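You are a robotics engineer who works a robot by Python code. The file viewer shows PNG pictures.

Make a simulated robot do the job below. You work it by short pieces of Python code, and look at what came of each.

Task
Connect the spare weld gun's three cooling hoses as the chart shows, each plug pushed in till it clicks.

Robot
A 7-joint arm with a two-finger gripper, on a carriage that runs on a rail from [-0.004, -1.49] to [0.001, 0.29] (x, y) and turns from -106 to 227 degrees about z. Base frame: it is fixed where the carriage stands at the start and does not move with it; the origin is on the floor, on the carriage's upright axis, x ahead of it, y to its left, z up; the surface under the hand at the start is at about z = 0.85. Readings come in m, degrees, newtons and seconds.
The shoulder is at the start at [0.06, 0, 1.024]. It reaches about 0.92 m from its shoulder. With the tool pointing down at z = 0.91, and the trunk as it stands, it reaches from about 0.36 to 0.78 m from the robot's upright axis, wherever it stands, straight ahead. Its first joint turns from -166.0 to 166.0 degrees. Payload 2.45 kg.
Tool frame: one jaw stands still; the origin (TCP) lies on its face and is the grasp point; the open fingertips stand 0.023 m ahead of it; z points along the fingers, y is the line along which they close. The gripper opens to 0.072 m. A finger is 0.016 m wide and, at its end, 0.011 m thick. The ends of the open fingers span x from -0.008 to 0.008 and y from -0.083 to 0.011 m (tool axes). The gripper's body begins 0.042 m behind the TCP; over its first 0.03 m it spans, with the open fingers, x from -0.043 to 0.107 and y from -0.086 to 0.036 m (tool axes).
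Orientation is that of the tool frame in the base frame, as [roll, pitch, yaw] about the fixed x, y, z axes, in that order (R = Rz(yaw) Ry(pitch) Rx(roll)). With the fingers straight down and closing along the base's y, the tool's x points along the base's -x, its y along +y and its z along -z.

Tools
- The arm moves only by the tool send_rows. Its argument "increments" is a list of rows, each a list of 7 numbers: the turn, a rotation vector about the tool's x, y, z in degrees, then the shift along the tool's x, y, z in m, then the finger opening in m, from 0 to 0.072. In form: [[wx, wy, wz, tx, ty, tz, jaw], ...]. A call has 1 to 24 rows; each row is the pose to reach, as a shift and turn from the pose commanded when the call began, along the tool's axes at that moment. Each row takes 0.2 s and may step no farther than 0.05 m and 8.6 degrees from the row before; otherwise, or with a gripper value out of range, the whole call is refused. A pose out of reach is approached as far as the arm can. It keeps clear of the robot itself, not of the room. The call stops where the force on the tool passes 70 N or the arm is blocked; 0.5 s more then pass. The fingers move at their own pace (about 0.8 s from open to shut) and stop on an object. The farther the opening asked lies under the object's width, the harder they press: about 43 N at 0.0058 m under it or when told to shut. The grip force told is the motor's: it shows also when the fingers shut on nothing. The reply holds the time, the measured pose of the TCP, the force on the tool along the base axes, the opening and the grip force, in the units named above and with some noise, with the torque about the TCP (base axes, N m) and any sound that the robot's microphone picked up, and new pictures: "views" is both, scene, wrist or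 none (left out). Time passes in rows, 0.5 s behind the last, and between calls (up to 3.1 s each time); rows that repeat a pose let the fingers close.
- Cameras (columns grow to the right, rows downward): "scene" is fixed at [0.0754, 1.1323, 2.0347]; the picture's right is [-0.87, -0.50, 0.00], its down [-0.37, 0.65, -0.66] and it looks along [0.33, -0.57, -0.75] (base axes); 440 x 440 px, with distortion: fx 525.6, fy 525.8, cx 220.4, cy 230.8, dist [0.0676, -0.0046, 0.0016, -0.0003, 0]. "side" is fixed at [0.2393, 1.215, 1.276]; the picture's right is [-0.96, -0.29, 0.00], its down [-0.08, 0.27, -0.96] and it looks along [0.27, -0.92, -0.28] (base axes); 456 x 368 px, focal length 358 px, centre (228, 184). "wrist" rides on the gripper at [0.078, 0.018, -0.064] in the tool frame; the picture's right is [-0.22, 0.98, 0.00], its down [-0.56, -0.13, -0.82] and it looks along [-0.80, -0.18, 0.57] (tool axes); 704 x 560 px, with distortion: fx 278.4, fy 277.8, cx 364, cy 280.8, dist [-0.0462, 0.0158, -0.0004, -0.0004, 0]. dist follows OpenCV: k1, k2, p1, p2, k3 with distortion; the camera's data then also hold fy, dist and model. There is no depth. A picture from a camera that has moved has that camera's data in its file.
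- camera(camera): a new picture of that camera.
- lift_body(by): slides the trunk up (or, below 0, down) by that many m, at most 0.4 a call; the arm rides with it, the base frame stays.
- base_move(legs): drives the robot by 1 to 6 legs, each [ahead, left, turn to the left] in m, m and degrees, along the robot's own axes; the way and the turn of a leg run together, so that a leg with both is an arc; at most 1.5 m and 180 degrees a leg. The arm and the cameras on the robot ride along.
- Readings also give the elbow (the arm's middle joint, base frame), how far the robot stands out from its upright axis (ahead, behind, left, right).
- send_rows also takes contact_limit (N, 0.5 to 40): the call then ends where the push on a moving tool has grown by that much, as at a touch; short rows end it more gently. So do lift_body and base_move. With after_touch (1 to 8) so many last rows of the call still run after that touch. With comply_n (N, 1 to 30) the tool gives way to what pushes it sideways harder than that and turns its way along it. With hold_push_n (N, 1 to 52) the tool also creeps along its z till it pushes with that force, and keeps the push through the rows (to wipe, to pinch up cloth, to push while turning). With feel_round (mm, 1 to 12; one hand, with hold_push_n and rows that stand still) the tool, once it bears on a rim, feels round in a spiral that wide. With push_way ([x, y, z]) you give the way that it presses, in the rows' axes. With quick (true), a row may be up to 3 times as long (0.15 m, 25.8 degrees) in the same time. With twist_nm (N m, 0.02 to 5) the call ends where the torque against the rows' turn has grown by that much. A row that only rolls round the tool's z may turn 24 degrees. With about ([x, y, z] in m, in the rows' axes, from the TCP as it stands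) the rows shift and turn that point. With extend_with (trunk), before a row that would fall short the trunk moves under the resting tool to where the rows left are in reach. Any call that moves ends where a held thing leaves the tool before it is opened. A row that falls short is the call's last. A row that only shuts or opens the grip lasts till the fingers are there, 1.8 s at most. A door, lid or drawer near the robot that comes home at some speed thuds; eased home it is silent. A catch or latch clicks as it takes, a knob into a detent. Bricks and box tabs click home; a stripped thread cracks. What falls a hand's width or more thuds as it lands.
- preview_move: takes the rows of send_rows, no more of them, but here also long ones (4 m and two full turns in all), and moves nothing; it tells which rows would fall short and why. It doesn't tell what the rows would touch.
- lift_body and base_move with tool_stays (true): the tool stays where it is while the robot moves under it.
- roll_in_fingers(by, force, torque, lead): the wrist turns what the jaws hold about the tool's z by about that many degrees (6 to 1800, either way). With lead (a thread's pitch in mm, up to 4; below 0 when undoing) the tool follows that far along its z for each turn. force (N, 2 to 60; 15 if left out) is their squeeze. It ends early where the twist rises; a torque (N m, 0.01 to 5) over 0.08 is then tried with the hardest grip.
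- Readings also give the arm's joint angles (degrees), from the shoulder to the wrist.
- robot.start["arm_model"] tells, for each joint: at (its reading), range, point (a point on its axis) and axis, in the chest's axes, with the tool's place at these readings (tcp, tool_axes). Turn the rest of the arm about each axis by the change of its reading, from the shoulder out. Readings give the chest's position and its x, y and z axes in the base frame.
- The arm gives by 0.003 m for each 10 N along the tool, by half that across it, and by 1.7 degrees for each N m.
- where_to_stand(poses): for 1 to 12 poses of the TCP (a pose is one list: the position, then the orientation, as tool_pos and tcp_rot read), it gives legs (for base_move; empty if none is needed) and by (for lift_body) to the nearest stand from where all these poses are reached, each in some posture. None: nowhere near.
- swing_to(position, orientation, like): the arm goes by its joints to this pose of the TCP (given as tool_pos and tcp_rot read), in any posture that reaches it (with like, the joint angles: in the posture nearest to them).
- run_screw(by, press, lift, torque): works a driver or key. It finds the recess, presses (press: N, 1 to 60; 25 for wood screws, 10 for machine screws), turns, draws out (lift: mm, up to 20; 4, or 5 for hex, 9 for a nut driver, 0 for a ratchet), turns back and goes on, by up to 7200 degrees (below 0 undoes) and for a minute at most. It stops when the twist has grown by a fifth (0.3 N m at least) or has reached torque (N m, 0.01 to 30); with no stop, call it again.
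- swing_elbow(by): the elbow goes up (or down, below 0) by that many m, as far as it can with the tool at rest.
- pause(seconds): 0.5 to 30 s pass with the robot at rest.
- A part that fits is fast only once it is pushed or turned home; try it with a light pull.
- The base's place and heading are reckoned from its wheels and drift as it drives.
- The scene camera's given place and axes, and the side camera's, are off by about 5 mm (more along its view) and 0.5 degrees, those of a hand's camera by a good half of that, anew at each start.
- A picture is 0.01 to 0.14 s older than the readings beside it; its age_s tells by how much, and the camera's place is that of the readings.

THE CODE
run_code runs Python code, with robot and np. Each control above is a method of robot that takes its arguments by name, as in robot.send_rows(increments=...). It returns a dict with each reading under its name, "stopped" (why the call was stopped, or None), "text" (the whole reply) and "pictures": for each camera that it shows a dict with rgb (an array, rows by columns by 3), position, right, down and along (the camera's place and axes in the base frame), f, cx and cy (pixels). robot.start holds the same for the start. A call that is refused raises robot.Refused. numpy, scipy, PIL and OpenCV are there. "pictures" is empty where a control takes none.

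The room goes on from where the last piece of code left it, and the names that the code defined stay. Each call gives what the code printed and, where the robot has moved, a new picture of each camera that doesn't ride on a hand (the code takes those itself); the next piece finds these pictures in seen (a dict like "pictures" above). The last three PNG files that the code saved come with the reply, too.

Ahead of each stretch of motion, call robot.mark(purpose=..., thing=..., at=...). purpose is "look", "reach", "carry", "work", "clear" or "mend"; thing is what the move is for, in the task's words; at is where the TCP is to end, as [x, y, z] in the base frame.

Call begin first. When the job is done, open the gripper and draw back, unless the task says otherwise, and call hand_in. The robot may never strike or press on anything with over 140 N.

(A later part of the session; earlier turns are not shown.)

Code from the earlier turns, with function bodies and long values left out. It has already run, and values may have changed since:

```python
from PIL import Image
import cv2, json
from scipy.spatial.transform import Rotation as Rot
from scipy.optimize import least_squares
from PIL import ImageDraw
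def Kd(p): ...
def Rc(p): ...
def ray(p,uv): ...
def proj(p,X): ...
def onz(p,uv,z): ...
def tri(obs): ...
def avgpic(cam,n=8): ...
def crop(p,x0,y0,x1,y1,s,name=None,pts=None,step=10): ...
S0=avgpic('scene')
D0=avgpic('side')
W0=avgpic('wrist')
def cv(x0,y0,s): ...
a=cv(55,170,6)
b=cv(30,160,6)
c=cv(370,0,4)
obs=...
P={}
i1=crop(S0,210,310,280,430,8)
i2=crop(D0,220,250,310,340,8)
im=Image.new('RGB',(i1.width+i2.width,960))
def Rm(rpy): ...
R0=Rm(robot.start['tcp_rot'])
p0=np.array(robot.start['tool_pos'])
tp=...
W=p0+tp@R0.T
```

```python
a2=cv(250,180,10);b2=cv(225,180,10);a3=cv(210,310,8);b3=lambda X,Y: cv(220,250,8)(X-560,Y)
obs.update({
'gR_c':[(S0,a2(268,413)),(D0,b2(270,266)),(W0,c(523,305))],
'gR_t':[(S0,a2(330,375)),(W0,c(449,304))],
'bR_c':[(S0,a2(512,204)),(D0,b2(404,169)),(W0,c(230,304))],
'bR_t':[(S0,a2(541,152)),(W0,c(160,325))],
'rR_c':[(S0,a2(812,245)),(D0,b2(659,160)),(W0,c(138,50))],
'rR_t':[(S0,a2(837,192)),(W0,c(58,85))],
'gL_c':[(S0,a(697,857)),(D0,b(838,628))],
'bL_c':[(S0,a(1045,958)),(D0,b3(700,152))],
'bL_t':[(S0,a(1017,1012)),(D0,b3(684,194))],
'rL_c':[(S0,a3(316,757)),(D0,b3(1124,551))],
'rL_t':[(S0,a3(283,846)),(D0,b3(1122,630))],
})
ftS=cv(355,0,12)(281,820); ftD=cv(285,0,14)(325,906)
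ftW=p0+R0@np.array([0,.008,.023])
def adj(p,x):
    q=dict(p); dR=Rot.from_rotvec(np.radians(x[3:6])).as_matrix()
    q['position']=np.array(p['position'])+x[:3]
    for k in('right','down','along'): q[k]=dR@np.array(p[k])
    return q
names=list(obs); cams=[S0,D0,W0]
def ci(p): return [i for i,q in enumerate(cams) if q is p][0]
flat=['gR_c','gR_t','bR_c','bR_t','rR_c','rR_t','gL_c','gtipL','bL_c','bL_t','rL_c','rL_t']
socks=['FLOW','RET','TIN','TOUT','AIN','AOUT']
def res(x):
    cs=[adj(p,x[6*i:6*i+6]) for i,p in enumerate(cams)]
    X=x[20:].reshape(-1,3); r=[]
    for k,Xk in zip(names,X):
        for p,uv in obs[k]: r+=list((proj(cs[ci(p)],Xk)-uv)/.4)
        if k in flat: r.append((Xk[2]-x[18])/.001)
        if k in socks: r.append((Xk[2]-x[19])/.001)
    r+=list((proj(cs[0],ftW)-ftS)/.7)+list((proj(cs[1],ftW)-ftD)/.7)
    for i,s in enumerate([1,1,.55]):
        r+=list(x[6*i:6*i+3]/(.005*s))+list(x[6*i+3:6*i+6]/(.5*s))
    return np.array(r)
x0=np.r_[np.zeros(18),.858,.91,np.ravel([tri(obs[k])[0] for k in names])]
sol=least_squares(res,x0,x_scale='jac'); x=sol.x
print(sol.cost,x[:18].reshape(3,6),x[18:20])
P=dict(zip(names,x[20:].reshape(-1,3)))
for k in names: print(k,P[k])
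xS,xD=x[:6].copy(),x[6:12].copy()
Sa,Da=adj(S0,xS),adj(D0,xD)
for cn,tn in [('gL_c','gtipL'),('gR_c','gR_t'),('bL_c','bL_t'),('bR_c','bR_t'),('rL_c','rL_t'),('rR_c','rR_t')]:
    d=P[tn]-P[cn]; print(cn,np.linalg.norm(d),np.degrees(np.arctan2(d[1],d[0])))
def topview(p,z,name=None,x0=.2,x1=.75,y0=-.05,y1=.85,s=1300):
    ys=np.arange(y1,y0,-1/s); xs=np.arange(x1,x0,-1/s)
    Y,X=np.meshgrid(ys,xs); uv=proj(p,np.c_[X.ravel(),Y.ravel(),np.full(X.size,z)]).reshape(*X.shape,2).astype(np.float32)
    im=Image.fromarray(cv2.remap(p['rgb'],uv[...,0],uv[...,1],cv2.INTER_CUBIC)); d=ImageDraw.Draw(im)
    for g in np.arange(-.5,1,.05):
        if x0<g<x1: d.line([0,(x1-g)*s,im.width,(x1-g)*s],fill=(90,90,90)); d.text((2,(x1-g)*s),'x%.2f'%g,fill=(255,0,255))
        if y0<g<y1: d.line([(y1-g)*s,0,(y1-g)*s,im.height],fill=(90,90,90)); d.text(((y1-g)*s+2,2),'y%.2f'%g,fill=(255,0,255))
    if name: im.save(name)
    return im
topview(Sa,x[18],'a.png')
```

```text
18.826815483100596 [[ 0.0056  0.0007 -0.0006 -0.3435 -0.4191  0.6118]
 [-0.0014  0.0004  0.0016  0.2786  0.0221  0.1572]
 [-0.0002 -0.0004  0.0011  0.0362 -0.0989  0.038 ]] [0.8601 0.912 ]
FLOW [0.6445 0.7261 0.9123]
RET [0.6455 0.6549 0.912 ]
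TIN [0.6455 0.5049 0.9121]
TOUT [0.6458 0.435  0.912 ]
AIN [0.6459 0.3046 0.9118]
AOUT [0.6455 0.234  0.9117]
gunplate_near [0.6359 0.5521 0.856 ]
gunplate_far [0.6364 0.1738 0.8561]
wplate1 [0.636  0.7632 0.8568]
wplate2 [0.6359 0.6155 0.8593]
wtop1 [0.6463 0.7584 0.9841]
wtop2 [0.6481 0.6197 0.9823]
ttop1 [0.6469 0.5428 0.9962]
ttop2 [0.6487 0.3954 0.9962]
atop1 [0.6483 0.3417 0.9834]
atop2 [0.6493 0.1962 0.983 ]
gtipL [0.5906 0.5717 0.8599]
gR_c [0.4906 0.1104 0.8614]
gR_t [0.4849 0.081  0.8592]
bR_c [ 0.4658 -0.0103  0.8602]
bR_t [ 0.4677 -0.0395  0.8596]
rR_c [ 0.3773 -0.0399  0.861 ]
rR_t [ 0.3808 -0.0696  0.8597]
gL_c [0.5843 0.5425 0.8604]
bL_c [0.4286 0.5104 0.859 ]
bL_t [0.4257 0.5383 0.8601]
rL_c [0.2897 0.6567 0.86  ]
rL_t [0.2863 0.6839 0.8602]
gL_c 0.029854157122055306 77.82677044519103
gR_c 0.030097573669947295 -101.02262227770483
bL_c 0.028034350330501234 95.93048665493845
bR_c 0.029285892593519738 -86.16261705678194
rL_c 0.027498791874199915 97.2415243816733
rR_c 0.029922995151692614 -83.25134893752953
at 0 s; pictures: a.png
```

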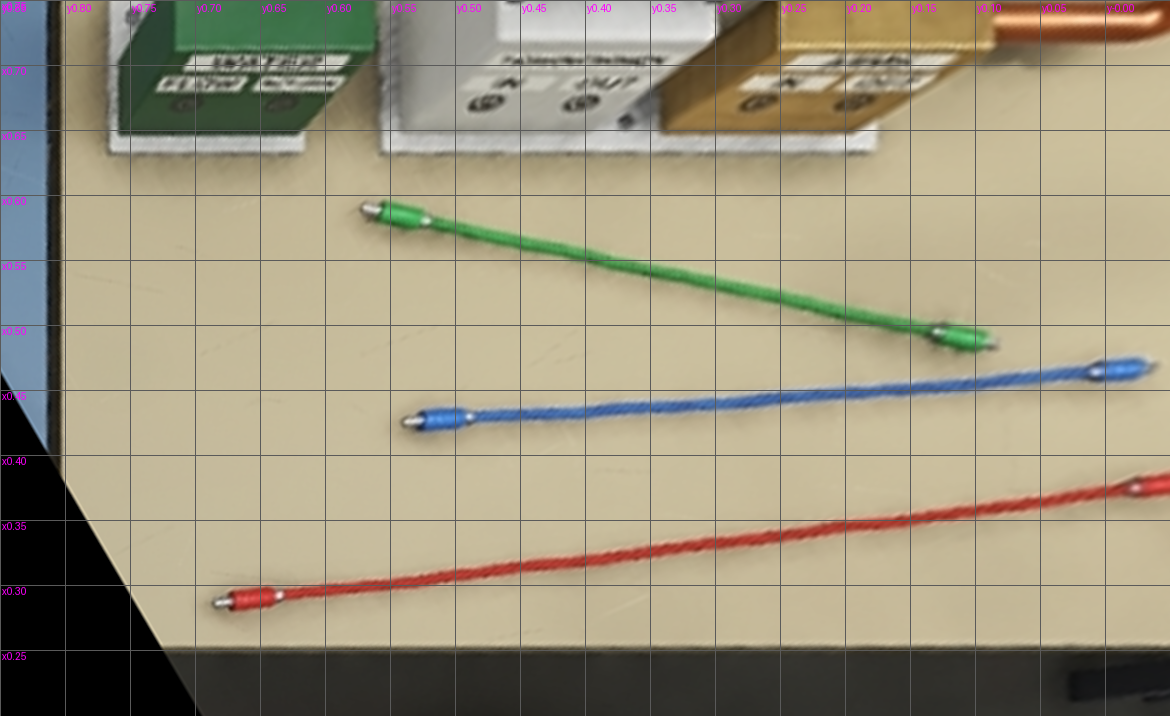

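```python
TH=30.
def Rtool(psi,th=TH):
    s,t=np.radians(psi),np.radians(th); d=np.array([np.cos(s),np.sin(s),0]); Z=np.array([0,0,1.])
    z=d*np.sin(t)-Z*np.cos(t); x=-d*np.cos(t)-Z*np.sin(t)
    return np.c_[x,np.cross(z,x),z]
def dirs(psi):
    s=np.radians(psi); return np.array([np.cos(s),np.sin(s),0]),np.array([-np.sin(s),np.cos(s),0])
def rpy(R): return Rot.from_matrix(R).as_euler('xyz',degrees=True)
def gpose(c,psi,side=.008,up=.0174,back=.0115):
    d,n=dirs(psi); return np.array(c)-back*d+side*n+[0,0,up],Rtool(psi)
# body outline in tool frame
for uv in [(12,500),(106,372),(470,365),(501,500)]:
    o,v=ray(W0,uv); o=R0.T@(o-p0); v=R0.T@v
    print(uv,[o+v*(xx-o[0])/v[0] for xx in (.018,.022)])
poses={'gL':gpose(P['gL_c'],78,side=.033),'gR':gpose([.49,.08,.86],-90),'bL':gpose(P['bL_c'],96),'bR':gpose([.45,.25,.86],-90),'rL':gpose(P['rL_c'],97),'rR':gpose([.37,.12,.86],-90)}
for k in socks: poses[k]=gpose(P[k]-[.016,0,0],0)
L=[list(p)+list(rpy(R)) for p,R in poses.values()]
print(robot.where_to_stand(poses=L)['text'])
am=robot.start['arm_model']
def fk(q,chest):
    R=np.eye(3);t=np.zeros(3);pts=[]
    for i in range(7):
        a=np.array(am['axis'][i]);a=a/np.linalg.norm(a);pt=np.array(am['point'][i])
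        pts.append(R@pt+t+chest)
        Ri=Rot.from_rotvec(a*np.radians(q[i]-am['at'][i])).as_matrix()
        t=R@(pt-Ri@pt)+t;R=R@Ri
    return R@np.array(am['tcp'])+t+chest,R@np.array(am['tool_axes']).T,np.array(pts)
lo,hi=np.array(am['range']).T
def ik(p,R,q0,chest,w=2e-5):
    def f(q):
        pp,RR,_=fk(q,chest); return np.r_[pp-p,.2*Rot.from_matrix(RR@R.T).as_rotvec(),w*(q-q0)]
    s=least_squares(f,np.clip(q0,lo+1,hi-1),bounds=(lo,hi)); return s.x,np.linalg.norm(s.fun[:6])
for cy in (.29,.2):
  for k,(p,R) in poses.items():
    ch=np.array([0,cy,1.0246]);q,e=ik(p,R,np.array(am['at']),ch); print(cy,k,q.round(0),round(e,4),fk(q,ch)[2][3])
```

```text
(12, 500) [array([ 0.018 , -0.079 , -0.0695]), array([ 0.022 , -0.0727, -0.0691])]
(106, 372) [array([ 0.018 , -0.0721, -0.0408]), array([ 0.022 , -0.0662, -0.0423])]
(470, 365) [array([ 0.018 ,  0.0273, -0.0452]), array([ 0.022 ,  0.0267, -0.0464])]
(501, 500) [array([ 0.018 ,  0.0277, -0.068 ]), array([ 0.022 ,  0.0271, -0.0677])]
legs: [[0.0008, 0.2871, 0.0]]
by: 0.0
0.29 gL [  9.  50.  41. 108. -19.  18. -54.] 0.0 [0.3904 0.2609 1.2616]
0.29 gR [-30.  62. -65. 117.  49.  33.  17.] 0.0 [0.394  0.4429 1.2014]
0.29 bL [ -47.   42.  -38.  129.   68.   63. -172.] 0.0001 [0.275  0.4884 1.3085]
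0.29 bR [-61.  80. -84. 127.  53.  61.  16.] 0.0 [0.2851 0.6227 1.094 ]
0.29 rL [ -96.   54.  -63.  136.   83.   80. -161.] 0.0 [0.0602 0.6305 1.2488]
0.29 rR [-27.  43. -49. 141.  39.   2.  39.] 0.0001 [0.3341 0.3971 1.3067]
0.29 FLOW [-59.  58. -32.  69.  -1.  41.  28.] 0.0 [0.2615 0.5904 1.2127]
0.29 RET [-58.  52. -33.  83.   7.  31.  22.] 0.0 [0.2603 0.5662 1.2478]
0.29 TIN [-43.  42. -25. 102.  12.  14.  10.] 0.0 [0.2871 0.4793 1.3053]
0.29 TOUT [-31.  38. -18. 108.  10.   8.   6.] 0.0 [0.3032 0.4242 1.323 ]
0.29 AIN [ -5.  34.  -3. 113.   2.   3.  -1.] 0.0 [0.3198 0.3105 1.3381]
0.29 AOUT [-38.  57. -68. 113.  83.  59. -97.] 0.0 [0.3561 0.4787 1.2317]
0.2 gL [ -5.  51.  35. 100. -15.  18. -49.] 0.0 [0.3936 0.2495 1.2537]
0.2 gR [-46.  69. -74. 120.  50.  46.  20.] 0.0 [0.3546 0.4485 1.1574]
0.2 bL [ -58.   44.  -38.  122.   72.   60. -159.] 0.0001 [0.2415 0.4434 1.2967]
0.2 bR [-72.  82. -85. 122.  44.  70.  29.] 0.0 [0.2199 0.5709 1.0802]
0.2 rL [ -96.   52.  -55.  122.   85.   66. -143.] 0.0 [0.0552 0.5357 1.2559]
0.2 rR [-61.  94. -95. 142.  62.  78. -13.] 0.0 [0.291  0.535  1.0007]
0.2 FLOW [-57.  69. -27.  41. -14.  62.  33.] 0.0 [0.2874 0.518  1.1402]
0.2 RET [-59.  60. -32.  64.  -3.  45.  30.] 0.0 [0.2653 0.505  1.2008]
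0.2 TIN [-54.  48. -32.  92.  10.  23.  16.] 0.0 [0.2675 0.4475 1.2733]
0.2 TOUT [-46.  43. -27. 100.  12.  16.  11.] 0.0 [0.2826 0.4038 1.2987]
0.2 AIN [-24.  36. -14. 110.   8.   6.   4.] 0.0 [0.3108 0.3    1.3301]
0.2 AOUT [ -9.  35.  -5. 113.   3.   3.   1.] 0.0 [0.3187 0.2378 1.3374]
at 0 s; pictures: scene, side
```

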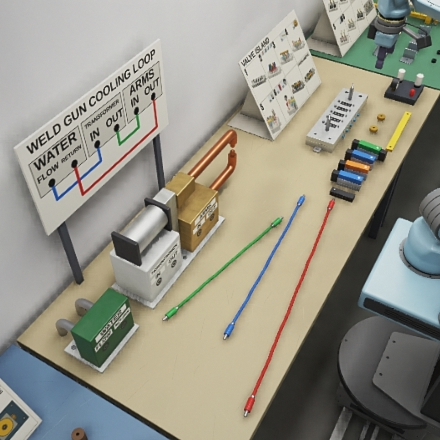

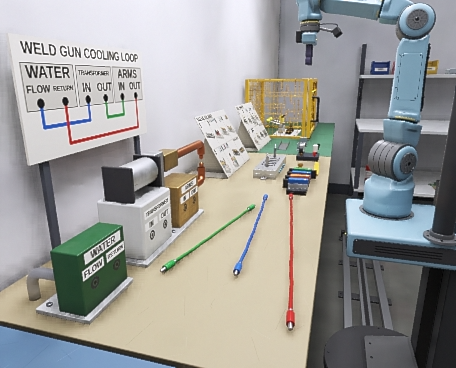

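```python
from scipy.interpolate import CubicSpline, PchipInterpolator
from scipy.spatial.transform import Slerp
ST={}
def upd(r,show=True):
    ST['p']=np.array(r['tool_pos']);ST['R']=Rm(r['tcp_rot']);ST['r']=r
    if show: print(r['text'])
    return r
robot.mark(purpose='reach',thing='green hose, left plug',at=[.55,.538,.877])
r=upd(robot.base_move(legs=[[0,.287,0]]))
for i in range(3):
    q=robot.camera(camera='wrist')['pictures']['wrist'];print(q['position'],q['along'],q['right'])
W1=avgpic('wrist',5); W1['tp']=ST['p'].copy();W1['tR']=ST['R'].copy()
crop(W1,0,0,704,560,2,'a.png',step=50)
```

```text
t: 2.3
tool_pos: [0.3482, 0.1924, 1.3415]
tcp_rot: [-180.0, -0.1, 180.0]
ft_force: [-0.6, -0.5, -0.3]
torque: [0.0, 0.02, -0.02]
grip_width: 0.072
grasp_force: 0.1
joint angles: [-41.7, -11.6, -46.1, 87.5, -52.4, 125.1, -49.3]
elbow: [0.0389, 0.2272, 1.426]
trunk travel left (down, up): [-0.507, 0.083]
robot x, y, heading: [0.0003, 0.2847, -0.1]
stands out: [0.412, 0.228, 0.234, 1.985]
chest position: [0.0009, 0.2859, 1.0245]
chest axes: [[1.0, -0.0016, -0.0001], [0.0016, 1.0, -0.0001], [0.0001, 0.0001, 1.0]]
[0.2703 0.211  1.4053] [ 0.7988 -0.1804 -0.574 ] [ 0.22    0.9755 -0.0005]
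[0.2703 0.211  1.4053] [ 0.7988 -0.1804 -0.574 ] [ 0.22    0.9755 -0.0005]
[0.2703 0.211  1.4053] [ 0.7988 -0.1804 -0.574 ] [ 0.22    0.9755 -0.0005]
at 2 s; pictures: scene, side, a.png
```

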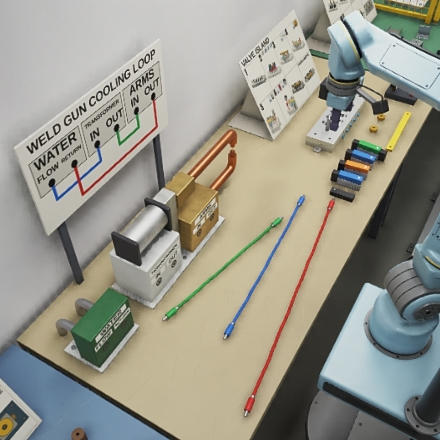

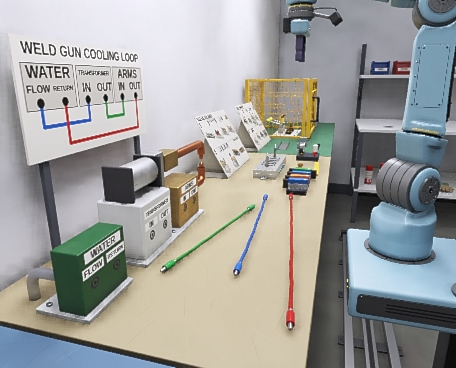

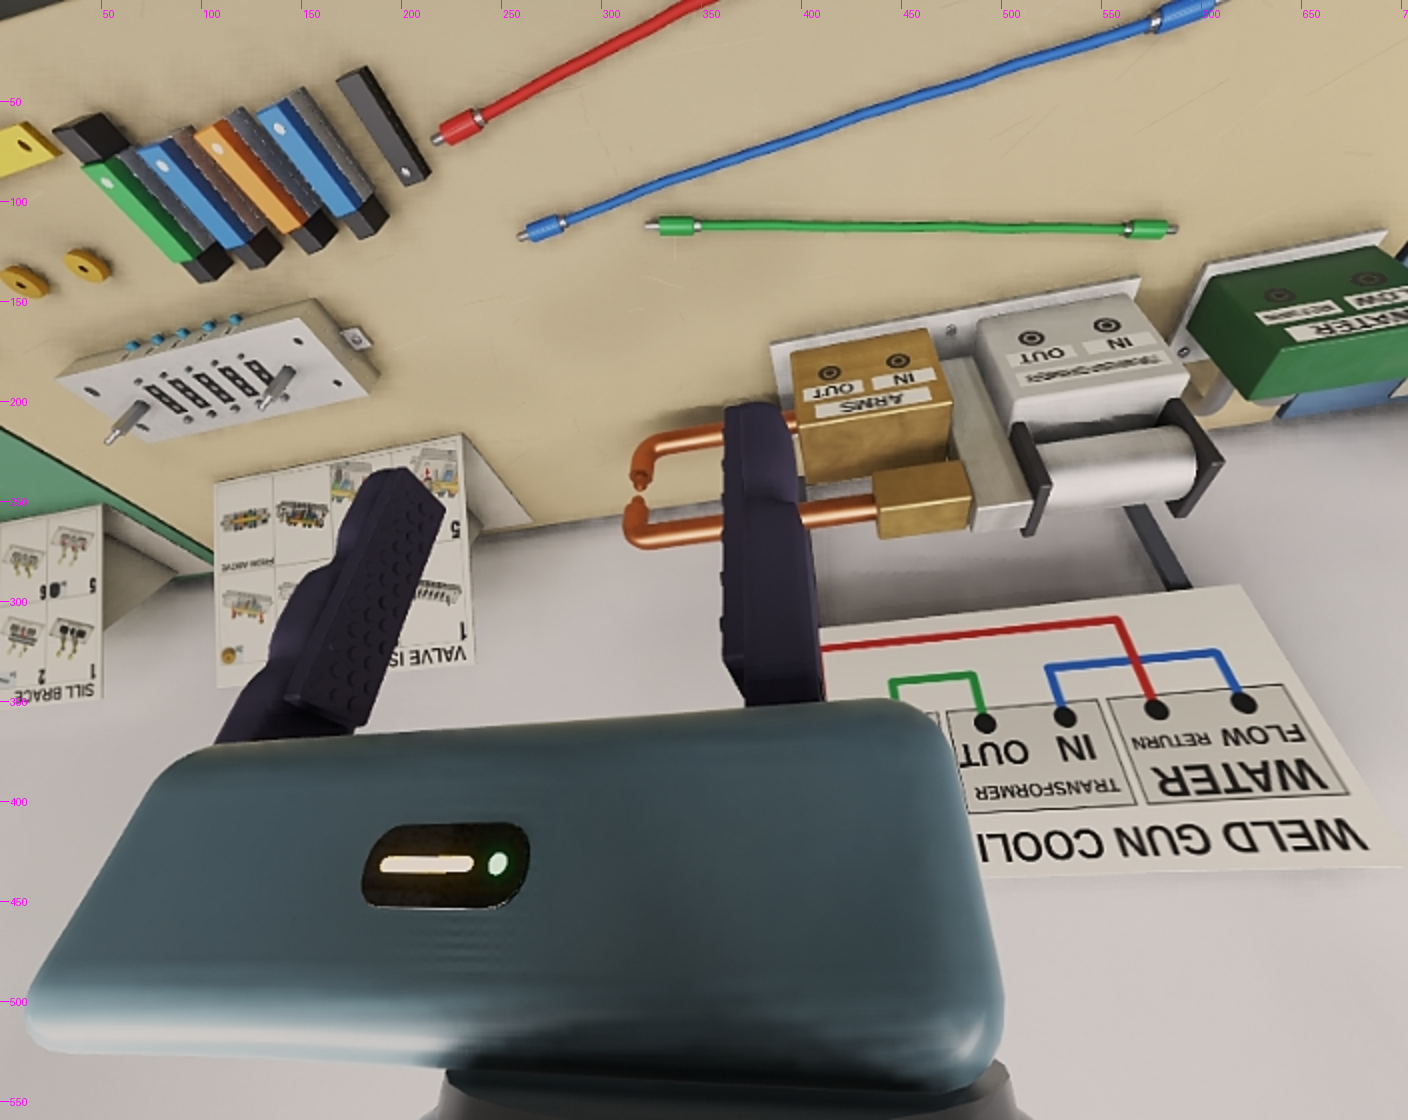

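```python
def path(wps,jaw,v=.04,w=7.5,ease=True,hold=0,jaw0=None,jspan=(0,1)):
    # wps: list of (p,R); smooth path from the present pose
    ps=[ST['p']]+[np.array(p,float) for p,_ in wps]; Rs=[ST['R']]+[R for _,R in wps]
    seg=[max(np.linalg.norm(ps[i+1]-ps[i])/v,np.degrees(Rot.from_matrix(Rs[i].T@Rs[i+1]).magnitude())/w,1e-3) for i in range(len(wps))]
    s=np.r_[0,np.cumsum(seg)]
    fp=PchipInterpolator(s,np.array(ps)); fr=Slerp(s,Rot.from_matrix(np.array(Rs)))
    n=max(1,int(np.ceil(s[-1]+(1 if ease and s[-1]>1 else 0))))
    while True:
        wt=np.ones(n)
        if ease and n>=3: wt[0]=.6;wt[-1]=.45
        u=np.cumsum(wt)/wt.sum()*s[-1]; u[-1]=s[-1]
        PP=np.vstack([ps[0],fp(u)]); RR=fr(np.r_[0,u])
        if np.linalg.norm(np.diff(PP,axis=0),axis=1).max()<.049 and np.degrees((RR[:-1].inv()*RR[1:]).magnitude()).max()<8.4: break
        n+=1
    j0=jaw if jaw0 is None else jaw0
    rows=[]
    for i in range(1,n+1):
        f=np.clip((i/n-jspan[0])/(jspan[1]-jspan[0]),0,1)
        rows.append(list(np.degrees(Rot.from_matrix(ST['R'].T@RR[i].as_matrix()).as_rotvec()))+list(ST['R'].T@(PP[i]-ST['p']))+[j0+(jaw-j0)*f])
    rows+= [rows[-1]]*hold
    return [[float(z) for z in r] for r in rows]
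def go(wps,jaw,kw={},**k):
    rows=path(wps,jaw,**k); print(len(rows),'rows')
    return upd(robot.send_rows(increments=rows,**kw))
def prev(wps,jaw,**k):
    rows=path(wps,jaw,**k); print(len(rows),robot.preview_move(increments=rows)['text'])
def wpic(n=5):
    p=avgpic('wrist',n); p['tp']=ST['p'].copy();p['tR']=ST['R'].copy(); return p
mid=(np.array([.485,.42,1.01]),Rtool(35,24))
pg,Rg=gpose(P['gL_c'],78,side=.033)
prev([mid,(pg+[-.012,-.015,.04],Rg),(pg,Rg)],.054)
robot.mark(purpose='reach',thing='green hose, left plug',at=list(pg))
r=go([mid],.054,jaw0=.072)
W2=wpic(); crop(W2,0,0,704,560,2,'a.png',step=50)
```

```text
19 every row is in reach
12 rows
t: 5.1
tool_pos: [0.4858, 0.4209, 1.0107]
tcp_rot: [-179.9, 24.0, -145.2]
ft_force: [-0.2, 0.3, -0.8]
torque: [0.01, 0.01, -0.02]
grip_width: 0.0538
grasp_force: 0.0
joint angles: [-38.7, 17.0, -28.6, 126.2, 40.9, 26.5, -70.7]
elbow: [0.1908, 0.3633, 1.4027]
joints allow a turn about the tool's z of: [330.0, -200.0]
trunk travel left (down, up): [-0.507, 0.083]
robot x, y, heading: [0.0003, 0.2852, -0.1]
stands out: [0.534, 0.228, 0.234, 1.986]
chest position: [0.0006, 0.2864, 1.025]
chest axes: [[1.0, -0.0016, 0.0002], [0.0016, 1.0, 0.0], [-0.0002, 0.0, 1.0]]
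at 5 s; pictures: scene, side, a.png
```

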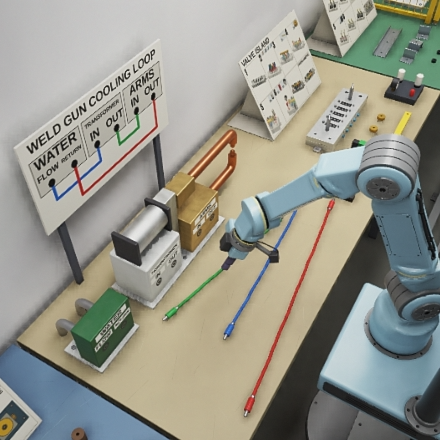

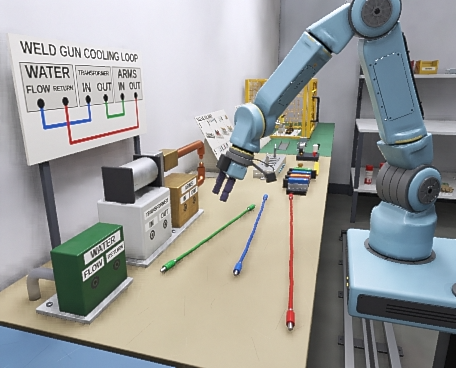

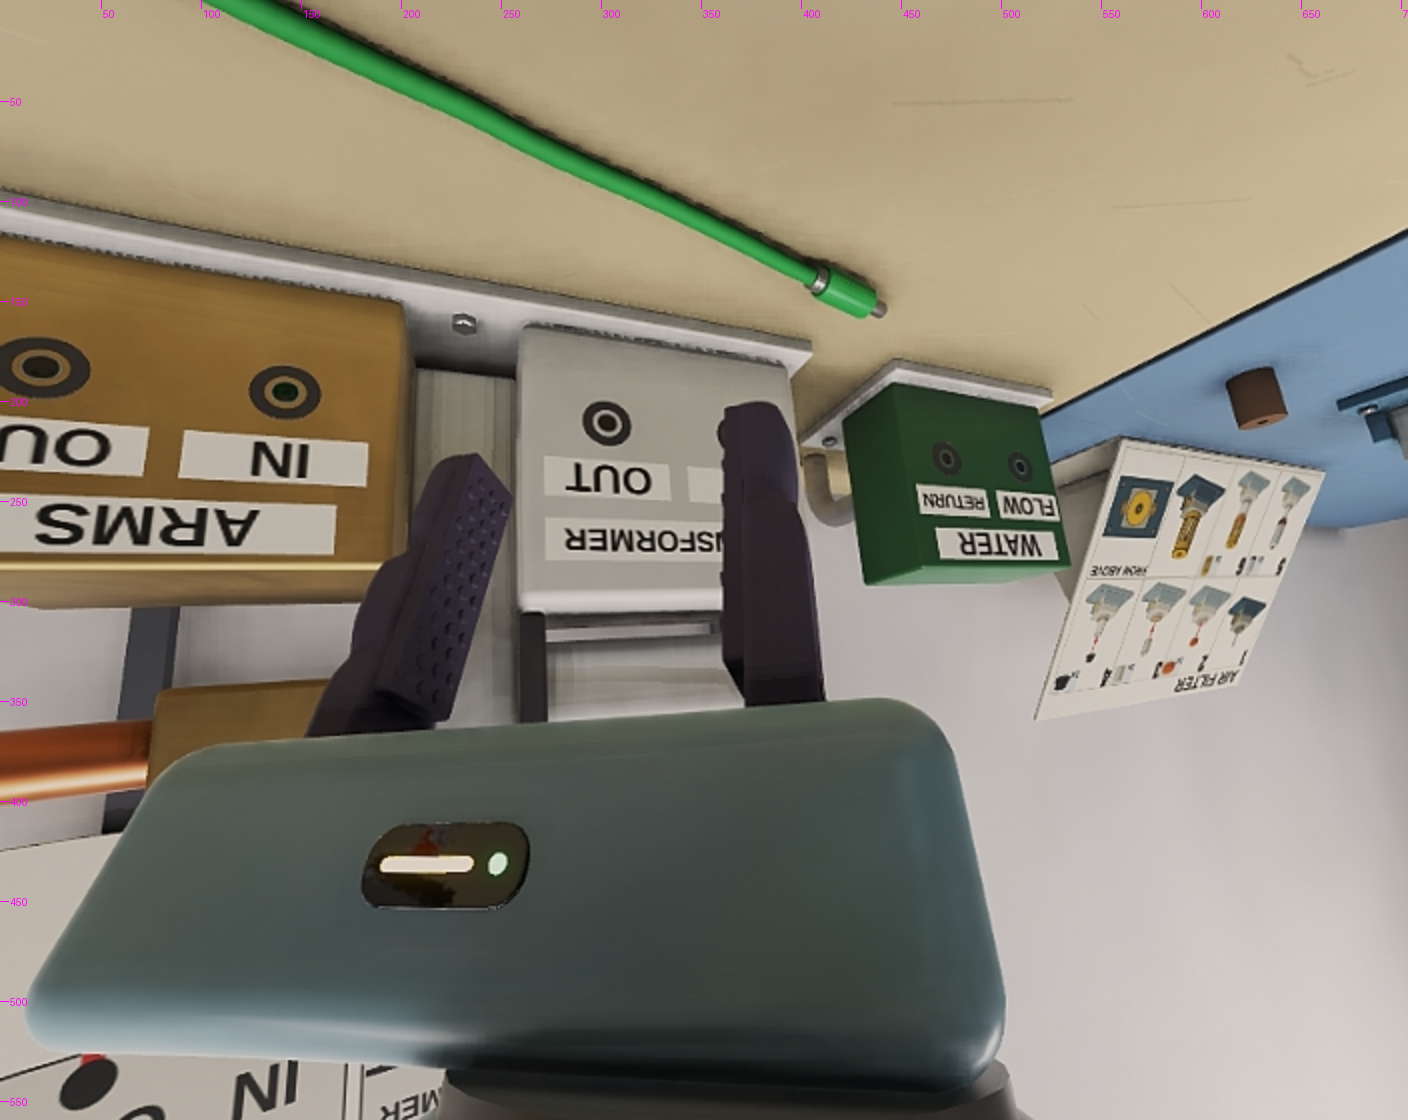

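```python
from scipy.ndimage import gaussian_filter
from scipy.optimize import minimize
def rect(p,C,h=.02,s=5000):
    g=np.arange(-h,h+1e-9,1/s); Y,Z=np.meshgrid(-g,-g)
    uv=proj(p,np.c_[np.full(Y.size,C[0]),C[1]+Y.ravel(),C[2]+Z.ravel()]).reshape(*Y.shape,2).astype(np.float32)
    return cv2.remap(p['rgb'],uv[...,0],uv[...,1],cv2.INTER_CUBIC),Y,Z
def ringfit(p,C,ri=.0068,ro=.0115,mask=None):
    im,Y,Z=rect(p,C); f=im.astype(float)
    from scipy.ndimage import map_coordinates
    ang=np.linspace(0,2*np.pi,72,endpoint=False)
    if mask is not None: ang=ang[mask(np.degrees(ang))]
    fs=gaussian_filter(f,(1.5,1.5,0))
    def samp(y,z,r): 
        c=[(.02-(z+r*np.sin(ang)))*5000,(.02-(y+r*np.cos(ang)))*5000]
        return np.array([map_coordinates(fs[...,k],c,order=1,mode='nearest') for k in range(3)]).T
    def sc(v,e=.0008):
        y,z,r=v*1e-3
        d=samp(y,z,r+e)-samp(y,z,r-e); m=d.mean(0); return -np.linalg.norm(m)
    best=min(((sc(np.array([y,z,ro*1e3]),.0015),y,z) for y in np.arange(-7,7.1,1) for z in np.arange(-7,7.1,1)))
    s=minimize(sc,[best[1],best[2],ro*1e3],method='Nelder-Mead',options=dict(initial_simplex=np.array([best[1],best[2],ro*1e3])+np.vstack([np.zeros(3),np.eye(3)*.5]),xatol=.01))
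    y,z,r=s.x*1e-3
    im=im.copy(); cv2.circle(im,(int(round((.02-y)*5000*16)),int(round((.02-z)*5000*16))),int(r*5000*16),(255,0,255),1,cv2.LINE_AA,4)
    return proj(p,np.array(C)+[0,y,z]),s.x,im
RO={}; rows_=[]
for nm,p,ks in [('W0',W0,['TOUT','AIN','AOUT']),('W1',W1,socks),('W2',W2,['FLOW','RET','TOUT','AIN','AOUT'])]:
    ims=[]
    for k in ks:
        uv,v,im=ringfit(p,P[k]); RO[(nm,k)]=uv; print(nm,k,uv,v); ims.append(im)
    ims+=[np.zeros_like(im)]*(6-len(ims)); rows_.append(np.hstack(ims))
Image.fromarray(np.vstack(rows_)).save('a.png')
crop(W2,385,115,465,175,12,'b.png'); crop(W1,545,95,605,135,12,'c.png')
```

```text
W0 TOUT [679.2259 140.5565] [-0.2461 -1.555  11.9539]
W0 AIN [599.8584 154.7517] [-0.0132 -1.612  11.9798]
W0 AOUT [560.4016 161.3853] [ 0.0627 -1.442  11.9328]
W1 FLOW [684.1187 138.9943] [-3.0674  0.8729 11.7046]
W1 RET [641.6814 150.4623] [-2.117  10.0048  9.2337]
W1 TIN [553.0351 162.2264] [-0.0689 -1.4878 11.7107]
W1 TOUT [515.2016 168.6968] [-0.2206 -2.1569 11.8213]
W1 AIN [448.571  180.0256] [ 0.1367 -2.9974 11.9053]
W1 AOUT [414.3266 186.0439] [ 0.4354 -2.6349 11.8287]
W2 FLOW [510.6497 238.5085] [-5.8725  7.8009 11.5636]
W2 RET [471.8848 234.5824] [-5.7429  7.4048 11.7952]
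W2 TOUT [303.1631 211.1906] [-1.2618 -1.1597 11.8611]
W2 AIN [142.4399 195.7033] [-0.7488 -1.2327 11.9218]
W2 AOUT [ 20.7122 183.327 ] [ 0.2779 -1.1003 11.8683]
at 5 s; pictures: a.png, b.png, c.png
```

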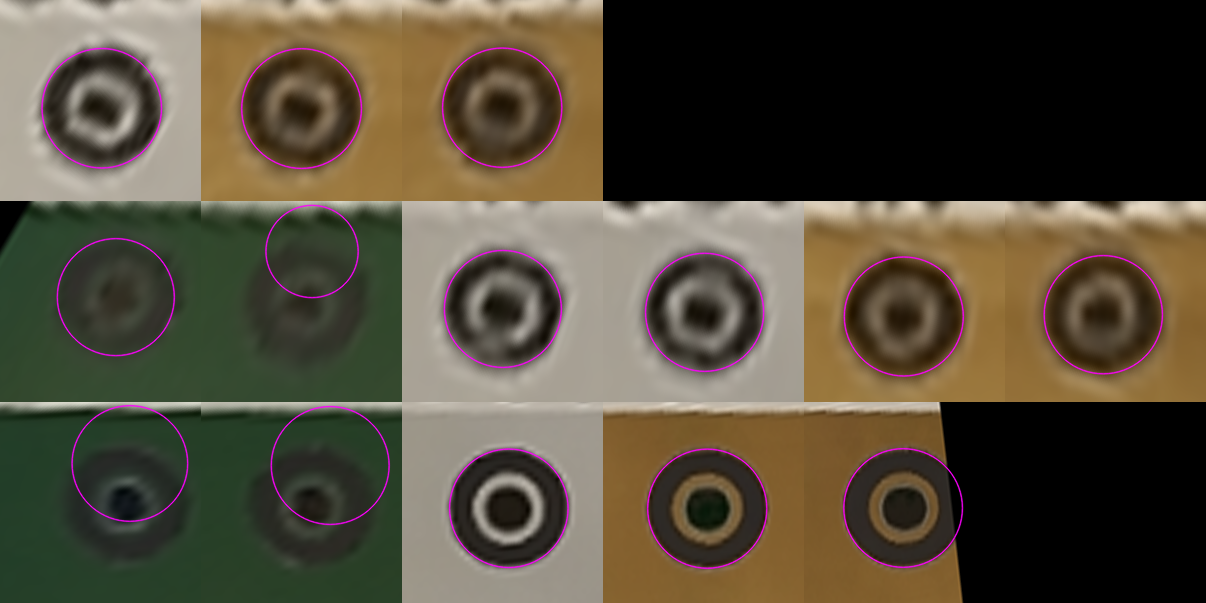

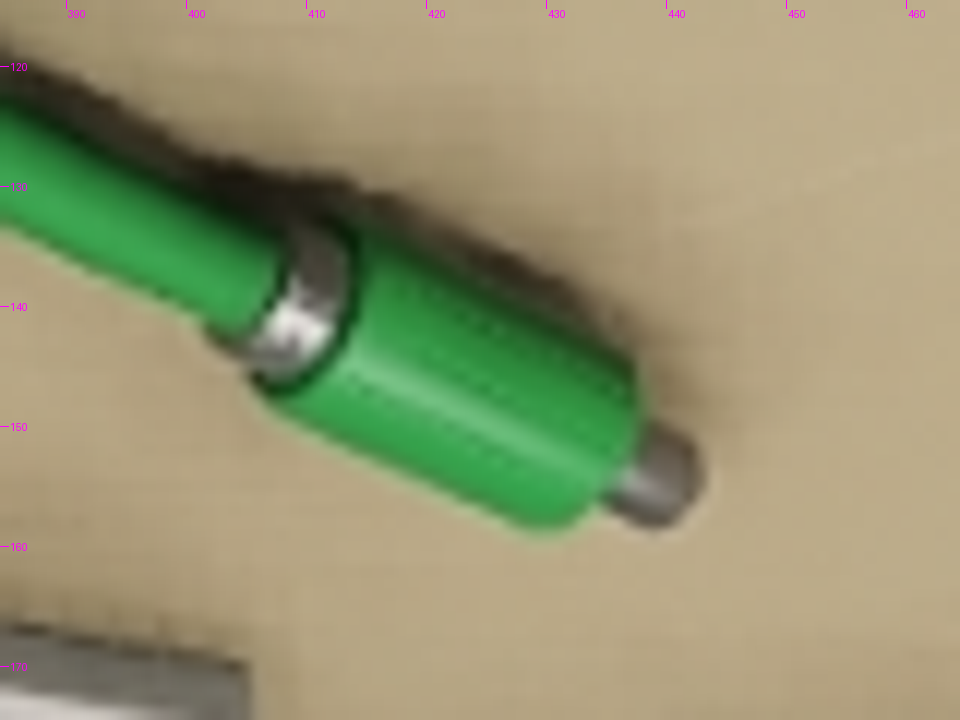

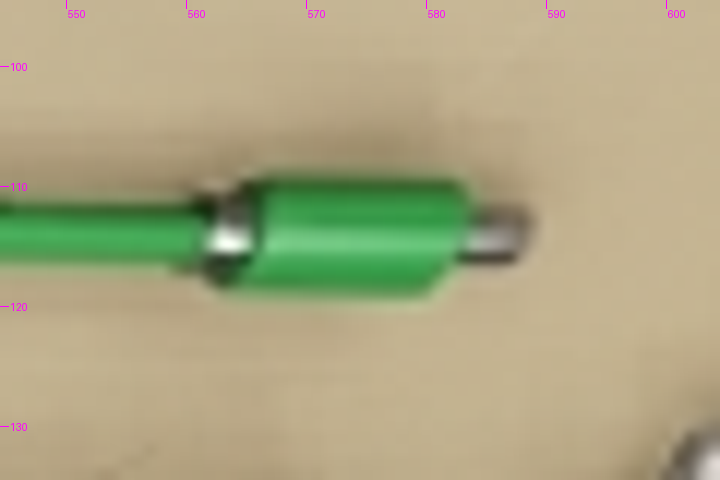

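```python
r=go([(pg+[-.008,-.012,.035],Rg)],.054)
W3=wpic(); crop(W3,0,0,704,560,2,'a.png',step=50)
D1=avgpic('side',4); crop(D1,100,170,260,300,6,'b.png')
```

```text
7 rows
t: 6.8
tool_pos: [0.5419, 0.5251, 0.9118]
tcp_rot: [-179.9, 30.2, -101.9]
ft_force: [-0.7, -0.4, 0.3]
torque: [-0.02, -0.02, -0.01]
grip_width: 0.0538
grasp_force: 0.0
joint angles: [-19.5, 37.7, -1.8, 109.8, 52.1, 36.0, -122.7]
elbow: [0.3228, 0.3778, 1.3234]
joints allow a turn about the tool's z of: [320.0, -150.0]
trunk travel left (down, up): [-0.507, 0.083]
robot x, y, heading: [0.0003, 0.2852, -0.1]
stands out: [0.615, 0.228, 0.26, 1.986]
chest position: [0.001, 0.2864, 1.0249]
chest axes: [[1.0, -0.0016, -0.0002], [0.0016, 1.0, 0.0], [0.0002, 0.0, 1.0]]
at 7 s; pictures: scene, side, a.png, b.png
```

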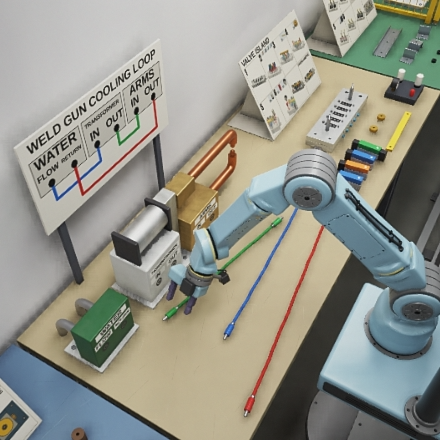

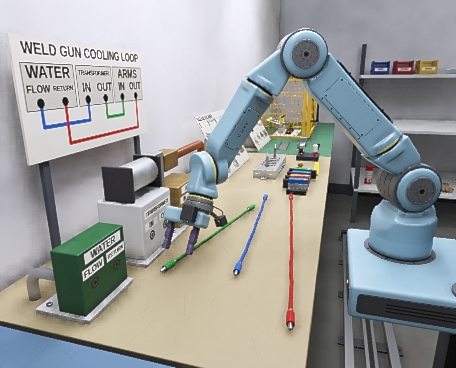

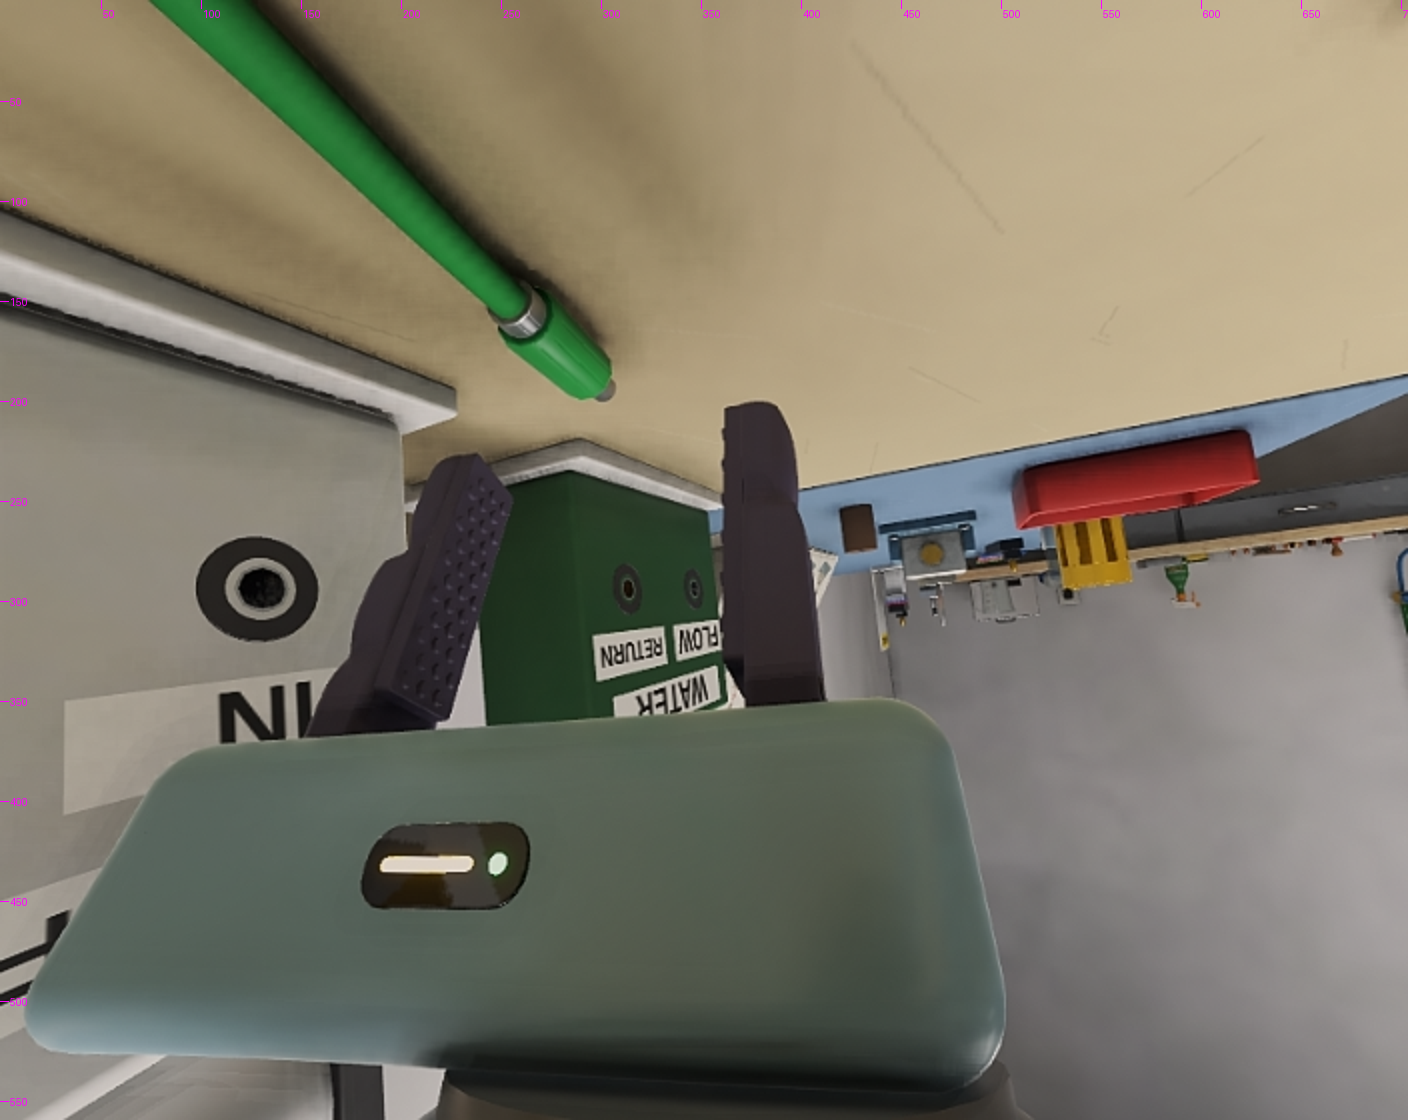

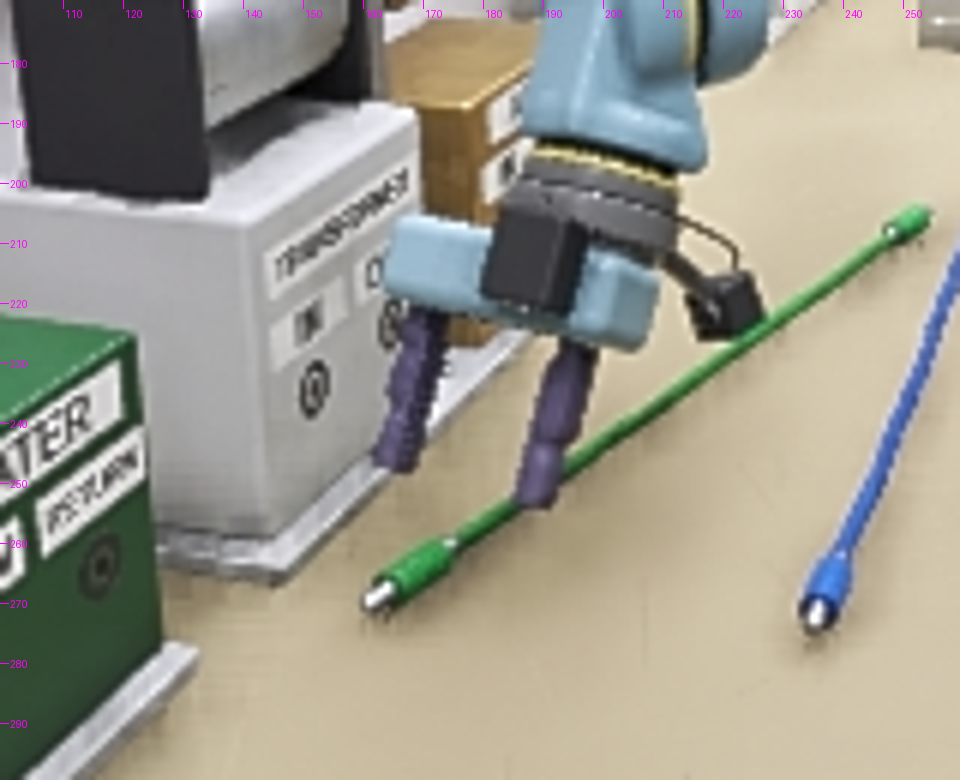

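```python
from scipy.ndimage import map_coordinates
def ringfit(p,C,ro=.0119,mask=None,rng=5):
    im,Y,Z=rect(p,C); f=im.astype(float)
    ang=np.linspace(0,2*np.pi,72,endpoint=False)
    if mask is not None: ang=ang[mask(np.degrees(ang))]
    fs=gaussian_filter(f,(1.5,1.5,0))
    bg=np.median(np.vstack([f[100:,:10].reshape(-1,3),f[100:,-10:].reshape(-1,3),f[-10:].reshape(-1,3)]),0)
    dv=bg-np.array([48,45,43.]); dv/=np.linalg.norm(dv)
    if bg[1]>bg[0]*1.3: dv=np.array([-.7,.7,0])
    g=fs@dv
    def samp(y,z,r): return map_coordinates(g,[(.02-(z+r*np.sin(ang)))*5000,(.02-(y+r*np.cos(ang)))*5000],order=1,mode='nearest')
    def sc(v,e=.0008):
        y,z,r=v*1e-3; return -np.mean(samp(y,z,r+e)-samp(y,z,r-e))
    best=min(((sc(np.array([y,z,ro*1e3]),.0015),y,z) for y in np.arange(-rng,rng+.1,1) for z in np.arange(-rng,rng+.1,1)))
    v0=np.array([best[1],best[2],ro*1e3])
    s=minimize(sc,v0,method='Nelder-Mead',options=dict(initial_simplex=v0+np.vstack([np.zeros(3),np.eye(3)*.5]),xatol=.01))
    y,z,r=s.x*1e-3
    im=im.copy(); cv2.circle(im,(int(round((.02-y)*5000*16)),int(round((.02-z)*5000*16))),int(r*5000*16),(255,0,255),1,cv2.LINE_AA,4)
    return proj(p,np.array(C)+[0,y,z]),s.x,im
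WP={'W0':W0,'W1':W1,'W2':W2,'W3':W3}
W0['tp']=p0;W0['tR']=R0
RO={};RR_={}; ims=[]
for nm,ks in [('W0',['TOUT','AIN','AOUT']),('W1',socks),('W2',['FLOW','RET','TOUT','AIN','AOUT']),('W3',['TIN','RET','FLOW'])]:
    for k in ks:
        uv,v,im=ringfit(WP[nm],P[k]+([0,-.003,0] if k in('FLOW','RET') else 0)); RO[(nm,k)]=uv; print(nm,k,uv,v); ims.append(im)
def sheet(ims,n=6,name='a.png'):
    ims=ims+[np.zeros_like(ims[0])]*(-len(ims)%n)
    Image.fromarray(np.vstack([np.hstack(ims[i:i+n]) for i in range(0,len(ims),n)])).save(name)
sheet(ims)
for nm,p in WP.items(): print(nm,p['tR'].T@(p['position']-p['tp']),np.degrees(Rot.from_matrix(Rc(p)@p['tR']).as_rotvec()))
crop(W3,230,130,320,210,12,'b.png')
```

```text
W0 TOUT [679.2243 140.5561] [-0.2475 -1.5569 11.9527]
W0 AIN [599.859  154.7514] [-0.0119 -1.6125 11.9805]
W0 AOUT [560.4019 161.3873] [ 0.0609 -1.4357 11.9333]
W1 FLOW [683.8389 139.1164] [-0.5951  1.0657 12.1795]
W1 RET [639.2298 147.3744] [ 2.1097 -0.1938 11.9919]
W1 TIN [553.0353 162.2273] [-0.0697 -1.485  11.7113]
W1 TOUT [515.2013 168.6965] [-0.2209 -2.158  11.8212]
W1 AIN [448.572  180.0265] [ 0.1381 -2.994  11.9066]
W1 AOUT [414.3302 186.0439] [ 0.4428 -2.6327 11.8345]
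W2 FLOW [509.9921 233.2044] [-1.9691 -0.1386 11.9125]
W2 RET [472.9099 228.9182] [ 0.8375 -0.6938 11.887 ]
W2 TOUT [303.1628 211.1944] [-1.2622 -1.1556 11.8614]
W2 AIN [142.4416 195.7021] [-0.7477 -1.2339 11.9246]
W2 AOUT [ 20.7372 183.3338] [ 0.2902 -1.0972 11.8704]
W3 TIN [130.8081 293.8889] [-1.5235 -1.088  11.8803]
W3 RET [313.4868 294.0115] [ 0.4859 -1.0845 11.8821]
W3 FLOW [346.4953 294.0723] [-3.3977 -1.1839 11.998 ]
W0 [ 0.0791  0.0181 -0.0637] [ 39.168   48.9766 -93.6536]
W1 [ 0.078   0.0186 -0.0637] [ 39.0873  48.8927 -93.7732]
W2 [ 0.0789  0.0173 -0.0633] [ 38.9985  48.77   -93.6691]
W3 [ 0.0782  0.0186 -0.0643] [ 39.1915  48.7283 -93.7709]
at 7 s; pictures: a.png, b.png
```

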